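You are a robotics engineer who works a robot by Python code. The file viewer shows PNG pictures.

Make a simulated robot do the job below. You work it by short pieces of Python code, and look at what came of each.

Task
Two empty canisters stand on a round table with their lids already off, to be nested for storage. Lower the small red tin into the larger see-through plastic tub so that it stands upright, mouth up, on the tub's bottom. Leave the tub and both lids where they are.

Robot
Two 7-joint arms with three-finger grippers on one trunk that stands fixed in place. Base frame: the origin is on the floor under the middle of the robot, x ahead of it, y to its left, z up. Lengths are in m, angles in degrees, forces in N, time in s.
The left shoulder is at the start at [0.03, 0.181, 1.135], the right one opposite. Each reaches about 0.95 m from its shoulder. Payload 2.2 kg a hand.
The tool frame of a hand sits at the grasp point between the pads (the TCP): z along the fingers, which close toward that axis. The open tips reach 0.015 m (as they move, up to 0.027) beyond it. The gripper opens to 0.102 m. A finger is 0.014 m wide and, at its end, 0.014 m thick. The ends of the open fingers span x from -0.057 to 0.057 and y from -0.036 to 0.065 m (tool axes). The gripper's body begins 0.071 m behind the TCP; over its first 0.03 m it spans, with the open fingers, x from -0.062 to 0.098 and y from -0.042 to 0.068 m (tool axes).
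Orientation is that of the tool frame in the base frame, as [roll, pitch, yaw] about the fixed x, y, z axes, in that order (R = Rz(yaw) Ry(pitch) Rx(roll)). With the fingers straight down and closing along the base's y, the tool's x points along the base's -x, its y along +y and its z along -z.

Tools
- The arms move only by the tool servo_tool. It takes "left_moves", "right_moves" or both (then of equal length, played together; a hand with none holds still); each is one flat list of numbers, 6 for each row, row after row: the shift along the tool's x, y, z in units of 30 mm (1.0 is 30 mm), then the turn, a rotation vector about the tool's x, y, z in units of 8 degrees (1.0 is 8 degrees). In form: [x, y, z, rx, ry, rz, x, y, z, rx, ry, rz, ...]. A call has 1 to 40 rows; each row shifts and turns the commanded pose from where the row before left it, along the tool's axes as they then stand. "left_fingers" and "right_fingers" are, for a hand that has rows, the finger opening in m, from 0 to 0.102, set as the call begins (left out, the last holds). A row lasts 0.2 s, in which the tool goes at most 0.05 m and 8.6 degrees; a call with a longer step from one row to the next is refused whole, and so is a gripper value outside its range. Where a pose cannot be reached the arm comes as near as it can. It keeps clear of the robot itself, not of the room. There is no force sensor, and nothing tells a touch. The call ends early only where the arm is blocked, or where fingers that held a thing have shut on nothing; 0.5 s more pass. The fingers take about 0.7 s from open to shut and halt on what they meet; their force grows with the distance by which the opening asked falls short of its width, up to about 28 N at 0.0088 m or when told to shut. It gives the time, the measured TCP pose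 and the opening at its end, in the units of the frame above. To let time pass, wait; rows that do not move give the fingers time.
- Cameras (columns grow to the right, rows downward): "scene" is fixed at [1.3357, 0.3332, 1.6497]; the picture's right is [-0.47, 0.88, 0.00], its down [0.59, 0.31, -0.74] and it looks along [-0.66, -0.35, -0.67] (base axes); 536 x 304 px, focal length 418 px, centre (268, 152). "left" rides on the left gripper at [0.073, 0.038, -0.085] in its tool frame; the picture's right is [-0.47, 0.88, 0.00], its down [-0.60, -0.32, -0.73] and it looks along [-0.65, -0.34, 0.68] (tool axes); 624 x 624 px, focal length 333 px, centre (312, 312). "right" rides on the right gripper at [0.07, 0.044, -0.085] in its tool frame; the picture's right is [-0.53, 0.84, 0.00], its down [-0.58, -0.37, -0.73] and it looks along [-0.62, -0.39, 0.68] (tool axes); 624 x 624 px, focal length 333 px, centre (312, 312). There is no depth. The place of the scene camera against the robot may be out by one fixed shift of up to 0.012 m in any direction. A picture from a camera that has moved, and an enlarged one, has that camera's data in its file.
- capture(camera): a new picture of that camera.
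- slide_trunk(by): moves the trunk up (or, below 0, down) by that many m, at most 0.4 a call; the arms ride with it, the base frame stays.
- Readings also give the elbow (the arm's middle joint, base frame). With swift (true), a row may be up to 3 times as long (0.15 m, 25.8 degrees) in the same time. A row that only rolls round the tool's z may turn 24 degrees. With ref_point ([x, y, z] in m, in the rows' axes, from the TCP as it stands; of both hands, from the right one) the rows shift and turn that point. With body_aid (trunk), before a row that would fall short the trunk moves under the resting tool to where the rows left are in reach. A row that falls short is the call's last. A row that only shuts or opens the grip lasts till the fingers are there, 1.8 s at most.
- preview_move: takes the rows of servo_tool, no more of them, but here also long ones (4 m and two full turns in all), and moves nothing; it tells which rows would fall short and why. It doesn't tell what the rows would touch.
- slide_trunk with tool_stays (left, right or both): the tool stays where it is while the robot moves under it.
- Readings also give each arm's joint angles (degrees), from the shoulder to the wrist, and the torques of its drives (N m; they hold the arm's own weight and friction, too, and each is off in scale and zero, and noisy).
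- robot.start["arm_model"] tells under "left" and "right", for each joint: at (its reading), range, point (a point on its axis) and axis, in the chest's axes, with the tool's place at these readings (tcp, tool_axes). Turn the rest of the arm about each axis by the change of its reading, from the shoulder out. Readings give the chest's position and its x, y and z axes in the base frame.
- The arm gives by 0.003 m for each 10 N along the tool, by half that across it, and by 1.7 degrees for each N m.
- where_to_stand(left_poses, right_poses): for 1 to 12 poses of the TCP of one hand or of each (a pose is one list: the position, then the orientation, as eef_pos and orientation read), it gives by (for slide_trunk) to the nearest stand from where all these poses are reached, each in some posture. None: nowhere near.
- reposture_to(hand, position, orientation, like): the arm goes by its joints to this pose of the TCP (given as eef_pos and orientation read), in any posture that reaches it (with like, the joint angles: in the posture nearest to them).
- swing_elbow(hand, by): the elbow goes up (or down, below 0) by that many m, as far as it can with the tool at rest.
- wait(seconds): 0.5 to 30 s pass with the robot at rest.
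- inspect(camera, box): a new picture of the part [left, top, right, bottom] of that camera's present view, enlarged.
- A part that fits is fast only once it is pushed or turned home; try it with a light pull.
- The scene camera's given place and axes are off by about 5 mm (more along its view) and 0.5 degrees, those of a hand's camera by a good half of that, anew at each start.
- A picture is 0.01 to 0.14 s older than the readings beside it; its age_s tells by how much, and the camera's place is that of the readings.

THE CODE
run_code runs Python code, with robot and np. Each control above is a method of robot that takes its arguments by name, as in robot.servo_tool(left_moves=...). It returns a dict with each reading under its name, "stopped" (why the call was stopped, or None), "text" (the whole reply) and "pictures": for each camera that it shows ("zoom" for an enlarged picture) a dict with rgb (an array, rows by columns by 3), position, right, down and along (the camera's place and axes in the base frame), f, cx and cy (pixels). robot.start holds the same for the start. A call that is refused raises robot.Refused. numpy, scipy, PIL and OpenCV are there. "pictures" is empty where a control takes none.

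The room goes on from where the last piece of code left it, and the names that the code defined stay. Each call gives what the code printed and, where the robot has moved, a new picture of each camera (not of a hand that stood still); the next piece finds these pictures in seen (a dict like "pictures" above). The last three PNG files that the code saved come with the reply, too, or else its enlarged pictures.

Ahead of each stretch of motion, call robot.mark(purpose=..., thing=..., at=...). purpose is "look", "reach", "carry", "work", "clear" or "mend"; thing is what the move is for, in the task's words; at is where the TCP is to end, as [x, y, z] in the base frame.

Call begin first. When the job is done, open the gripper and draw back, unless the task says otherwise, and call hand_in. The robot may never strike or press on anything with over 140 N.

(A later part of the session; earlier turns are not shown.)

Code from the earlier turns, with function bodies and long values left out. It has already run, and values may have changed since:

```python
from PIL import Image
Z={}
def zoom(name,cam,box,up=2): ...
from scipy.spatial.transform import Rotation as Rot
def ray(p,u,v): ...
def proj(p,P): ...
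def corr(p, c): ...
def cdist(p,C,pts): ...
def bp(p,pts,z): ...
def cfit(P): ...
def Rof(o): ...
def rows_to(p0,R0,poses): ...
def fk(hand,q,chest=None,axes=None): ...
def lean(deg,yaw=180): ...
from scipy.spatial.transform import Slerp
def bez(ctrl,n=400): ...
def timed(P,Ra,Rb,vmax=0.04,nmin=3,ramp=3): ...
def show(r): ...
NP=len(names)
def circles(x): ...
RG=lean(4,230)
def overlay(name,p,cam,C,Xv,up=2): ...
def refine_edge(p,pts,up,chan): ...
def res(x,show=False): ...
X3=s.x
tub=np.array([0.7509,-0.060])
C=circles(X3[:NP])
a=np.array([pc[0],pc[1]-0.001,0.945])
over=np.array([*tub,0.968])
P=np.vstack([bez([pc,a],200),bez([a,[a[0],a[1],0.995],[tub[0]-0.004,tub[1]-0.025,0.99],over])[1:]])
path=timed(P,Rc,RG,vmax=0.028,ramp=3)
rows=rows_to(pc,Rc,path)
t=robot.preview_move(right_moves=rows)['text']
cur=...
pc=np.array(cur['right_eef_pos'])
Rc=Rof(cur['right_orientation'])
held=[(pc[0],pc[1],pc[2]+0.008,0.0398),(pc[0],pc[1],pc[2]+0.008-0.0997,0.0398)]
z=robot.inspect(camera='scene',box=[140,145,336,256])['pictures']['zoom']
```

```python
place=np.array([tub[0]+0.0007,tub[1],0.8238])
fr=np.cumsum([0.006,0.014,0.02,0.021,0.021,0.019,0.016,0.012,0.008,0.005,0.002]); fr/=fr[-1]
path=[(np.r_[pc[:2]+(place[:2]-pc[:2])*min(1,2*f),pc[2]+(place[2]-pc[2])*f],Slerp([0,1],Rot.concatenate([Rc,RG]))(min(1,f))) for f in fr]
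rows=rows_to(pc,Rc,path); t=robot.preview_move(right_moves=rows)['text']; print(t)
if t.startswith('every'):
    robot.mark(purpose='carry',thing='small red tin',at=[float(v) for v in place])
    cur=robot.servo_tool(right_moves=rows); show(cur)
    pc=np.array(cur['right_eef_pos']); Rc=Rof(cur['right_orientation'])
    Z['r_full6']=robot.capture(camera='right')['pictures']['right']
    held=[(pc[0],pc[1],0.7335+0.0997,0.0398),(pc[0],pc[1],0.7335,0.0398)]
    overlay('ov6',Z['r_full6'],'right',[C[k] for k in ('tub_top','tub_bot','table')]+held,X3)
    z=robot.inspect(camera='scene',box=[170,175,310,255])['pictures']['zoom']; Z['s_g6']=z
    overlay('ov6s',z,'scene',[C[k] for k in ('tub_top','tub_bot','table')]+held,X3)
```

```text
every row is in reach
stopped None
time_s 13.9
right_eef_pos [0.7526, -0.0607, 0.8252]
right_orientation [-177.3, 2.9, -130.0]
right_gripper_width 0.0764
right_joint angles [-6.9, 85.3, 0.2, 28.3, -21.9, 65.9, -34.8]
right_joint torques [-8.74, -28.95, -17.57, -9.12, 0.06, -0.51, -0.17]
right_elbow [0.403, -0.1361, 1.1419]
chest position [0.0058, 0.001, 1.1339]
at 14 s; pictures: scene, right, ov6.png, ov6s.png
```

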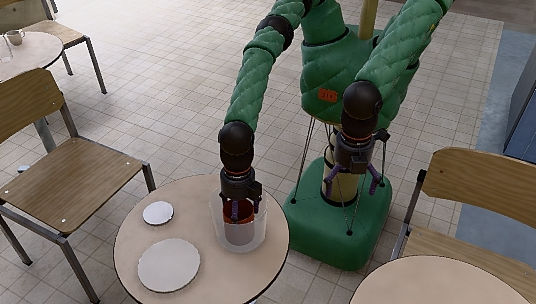

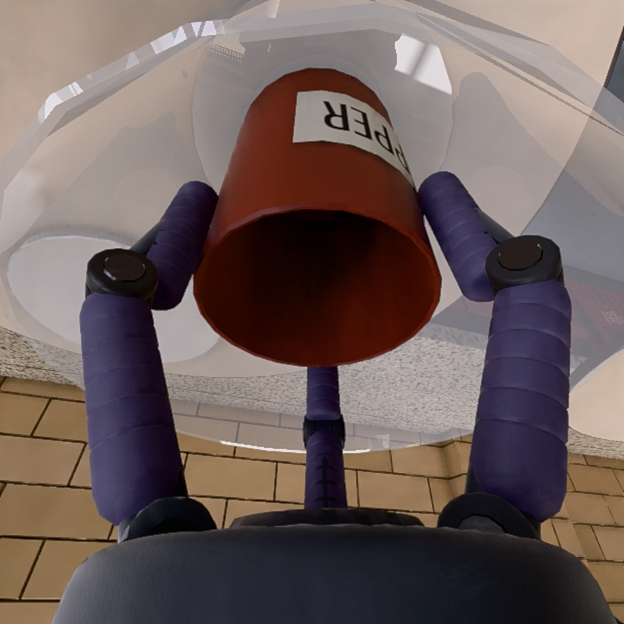

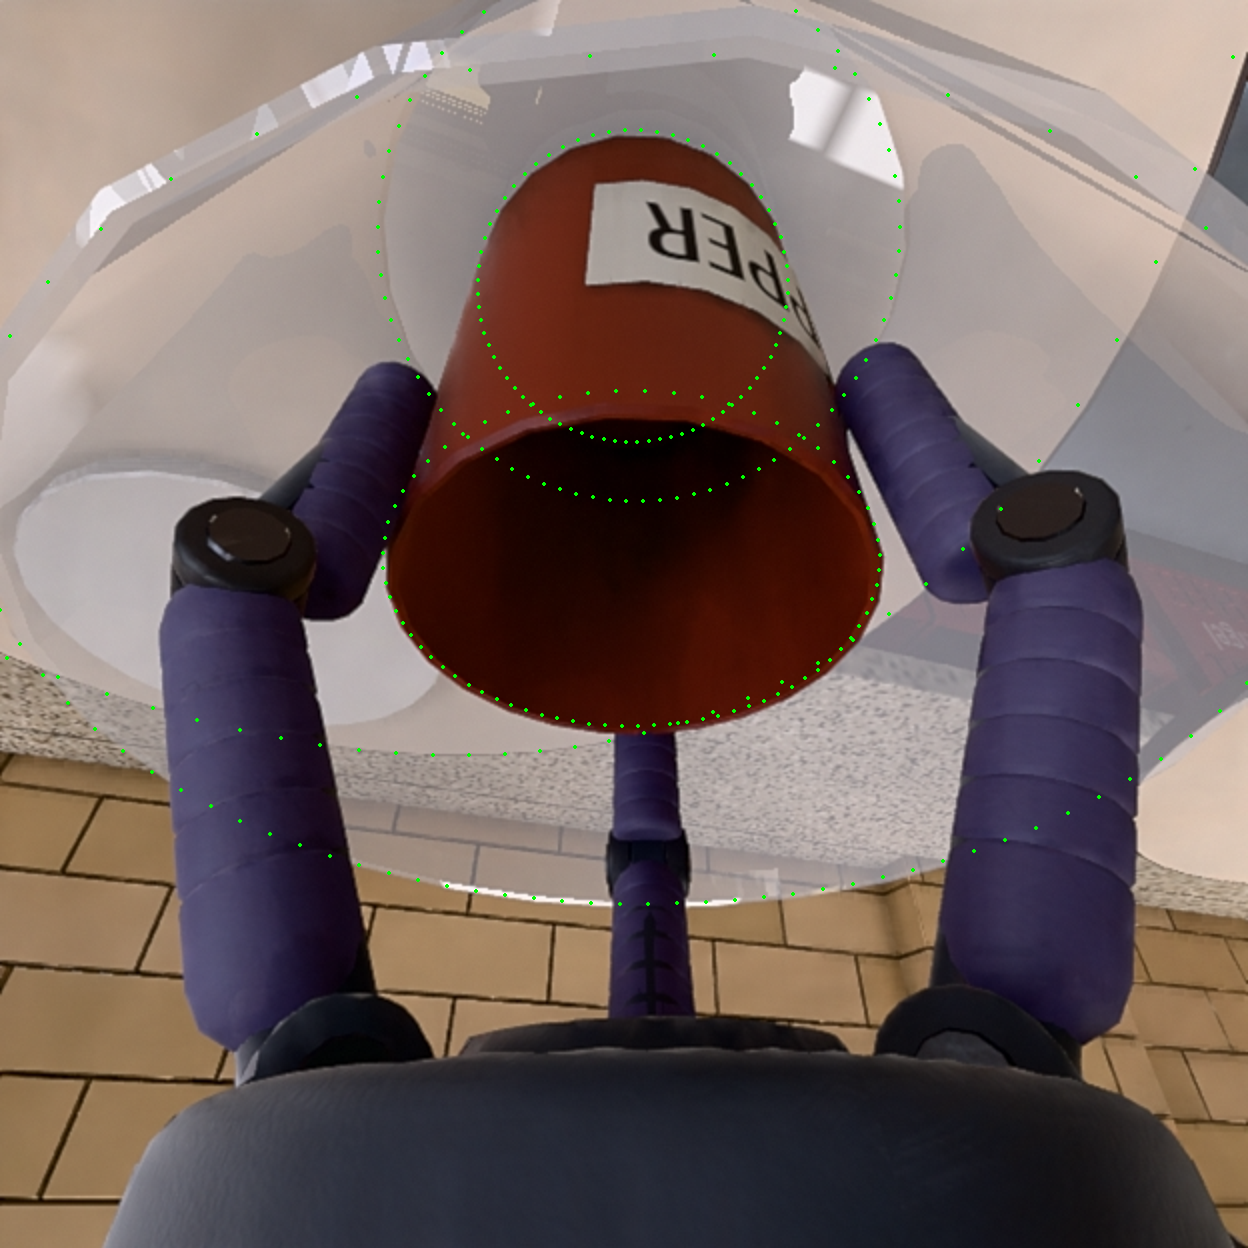

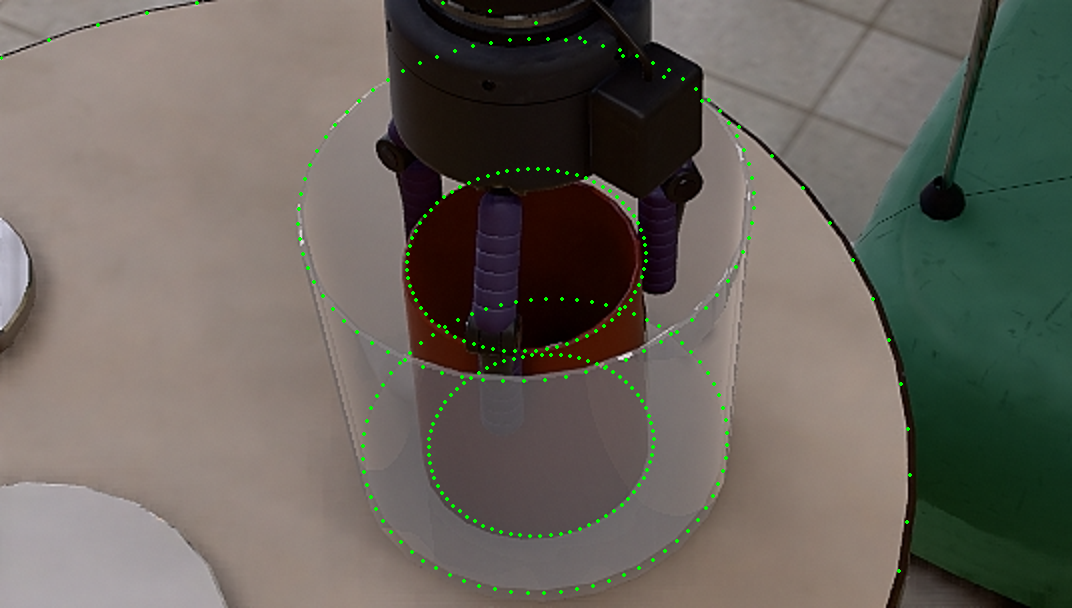

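```python
end=np.array([0.66,-0.17,1.0])
robot.mark(purpose='clear',thing='small red tin',at=[float(v) for v in end])
rows=rows_to(pc,Rc,[(pc+[0,0,-0.0012],Rc)])+[0]*18
cur=robot.servo_tool(right_moves=rows,right_fingers=0.0885); show(cur)
pc=np.array(cur['right_eef_pos']); Rc=Rof(cur['right_orientation'])
held=[(pc[0],pc[1],0.7335+0.0997,0.0398),(pc[0],pc[1],0.7335,0.0398)]
z=robot.inspect(camera='scene',box=[170,175,310,255])['pictures']['zoom']
overlay('ov7s',z,'scene',[C[k] for k in ('tub_top','tub_bot','table')]+held,X3)
```

```text
stopped None
time_s 15.6
right_eef_pos [0.7515, -0.0601, 0.8224]
right_orientation [-177.4, 2.8, -130.1]
right_gripper_width 0.0865
right_joint angles [-6.8, 84.9, 0.7, 28.9, -21.9, 65.3, -34.6]
right_joint torques [-8.89, -29.37, -16.32, -8.23, 0.11, -0.33, -0.15]
right_elbow [0.4022, -0.1373, 1.1447]
chest position [0.0058, 0.001, 1.1338]
at 16 s; pictures: scene, right, ov7s.png
```

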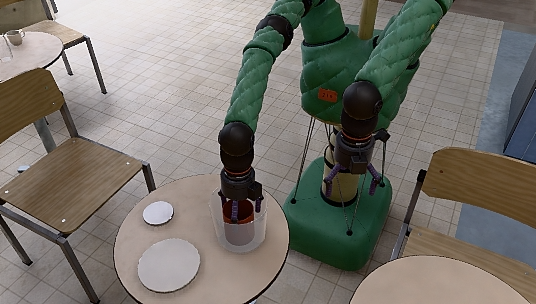

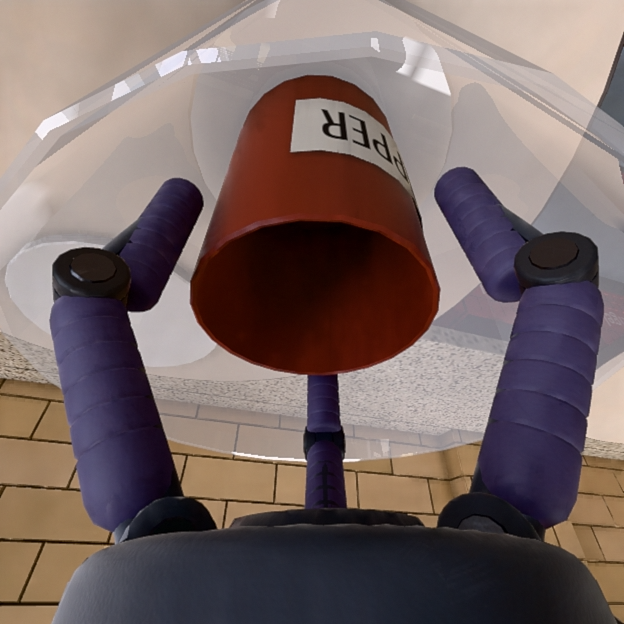

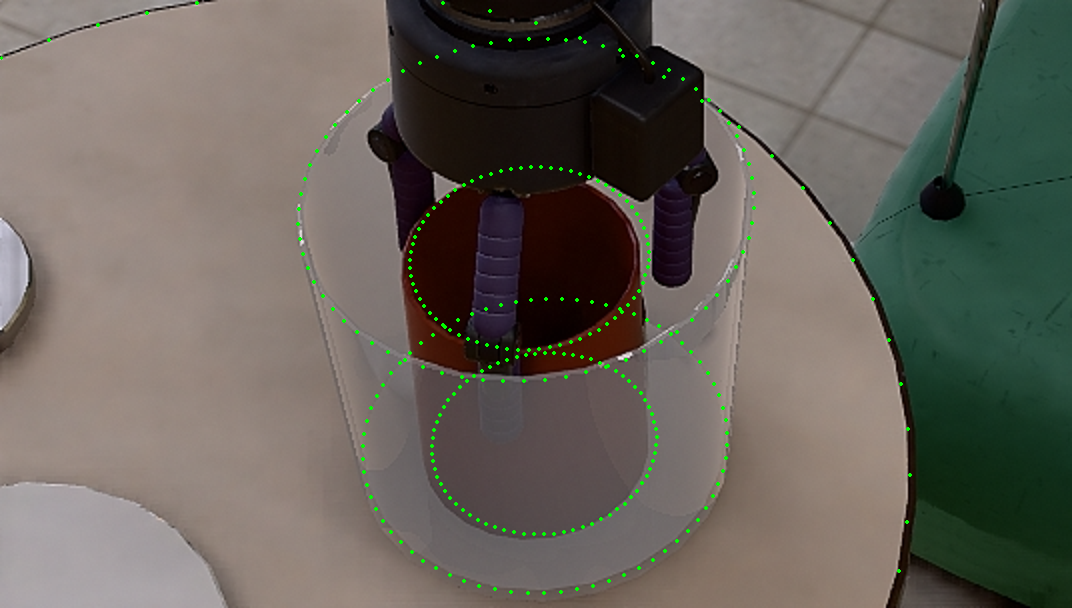

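```python
up=np.array([pc[0]+0.002,pc[1],0.905])
path=[(pc+np.array([dx,0,dz]),Rc) for dx,dz in [(0.001,0.005),(0.002,0.016),(0.002,0.033),(0.002,0.055),(0.002,0.078),(0.002,0.092)]]
rows=rows_to(pc,Rc,path); t=robot.preview_move(right_moves=rows)['text']; print(t)
robot.mark(purpose='clear',thing='small red tin',at=[float(v) for v in end])
cur=robot.servo_tool(right_moves=rows); show(cur)
if cur['stopped'] is None:
    pc=np.array(cur['right_eef_pos']); Rc=Rof(cur['right_orientation'])
    path=timed(bez([pc,pc+[-0.015,-0.015,0.06],end]),Rc,Rc,vmax=0.04,ramp=2)
    cur=robot.servo_tool(right_moves=rows_to(pc,Rc,path),right_fingers=0.102); show(cur)
held=[(0.7535,-0.0608,0.7325+0.0997,0.0398),(0.7535,-0.0608,0.7325,0.0398)]
z=robot.inspect(camera='scene',box=[170,175,310,255])['pictures']['zoom']
overlay('ov8s',z,'scene',[C[k] for k in ('tub_top','tub_bot')]+held,X3)
z=robot.inspect(camera='scene',box=[100,140,300,304])['pictures']['zoom']
Image.fromarray(np.hstack([Z['s_tab']['rgb'],z['rgb']])).save('before_after.png')
```

```text
every row is in reach
stopped None
time_s 17.2
right_eef_pos [0.7506, -0.0606, 0.9149]
right_orientation [-177.4, 2.8, -130.1]
right_gripper_width 0.0865
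right_joint angles [-9.3, 75.8, 0.5, 33.6, -21.2, 70.4, -34.1]
right_joint torques [-9.32, -28.66, -16.83, -8.31, 0.2, -0.17, -0.14]
right_elbow [0.395, -0.1444, 1.2068]
chest position [0.0057, 0.001, 1.1338]
stopped None
time_s 19.6
right_eef_pos [0.6619, -0.1708, 1.0002]
right_orientation [-177.4, 2.7, -130.0]
right_gripper_width 0.099
right_joint angles [-3.9, 40.7, 12.0, 66.8, -23.0, 59.8, -35.2]
right_joint torques [-7.6, -22.88, -15.58, -8.53, 0.2, -0.18, -0.17]
right_elbow [0.3224, -0.2432, 1.3543]
chest position [0.0037, -0.0011, 1.1331]
at 20 s; pictures: scene, right, ov8s.png, before_after.png
```

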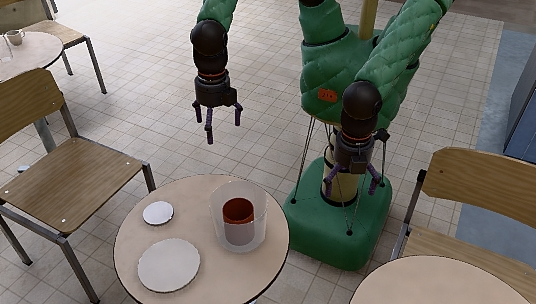

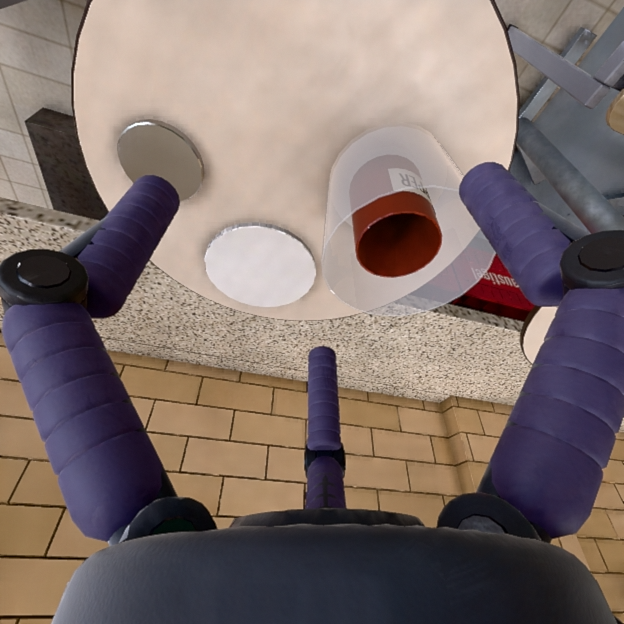

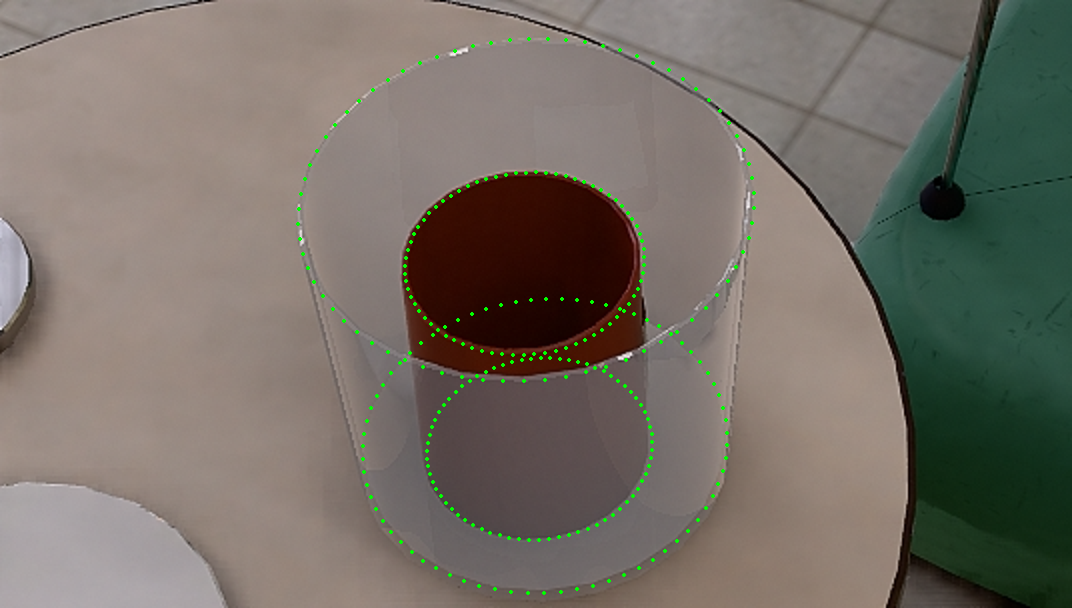

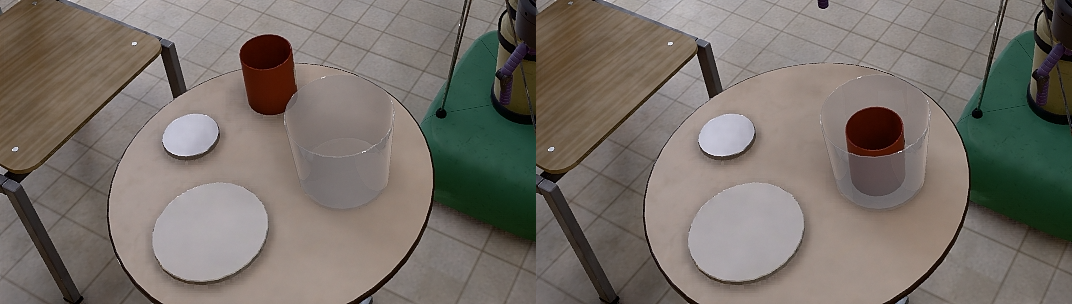

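Request:
hand_in()

```text
Handed in.
```

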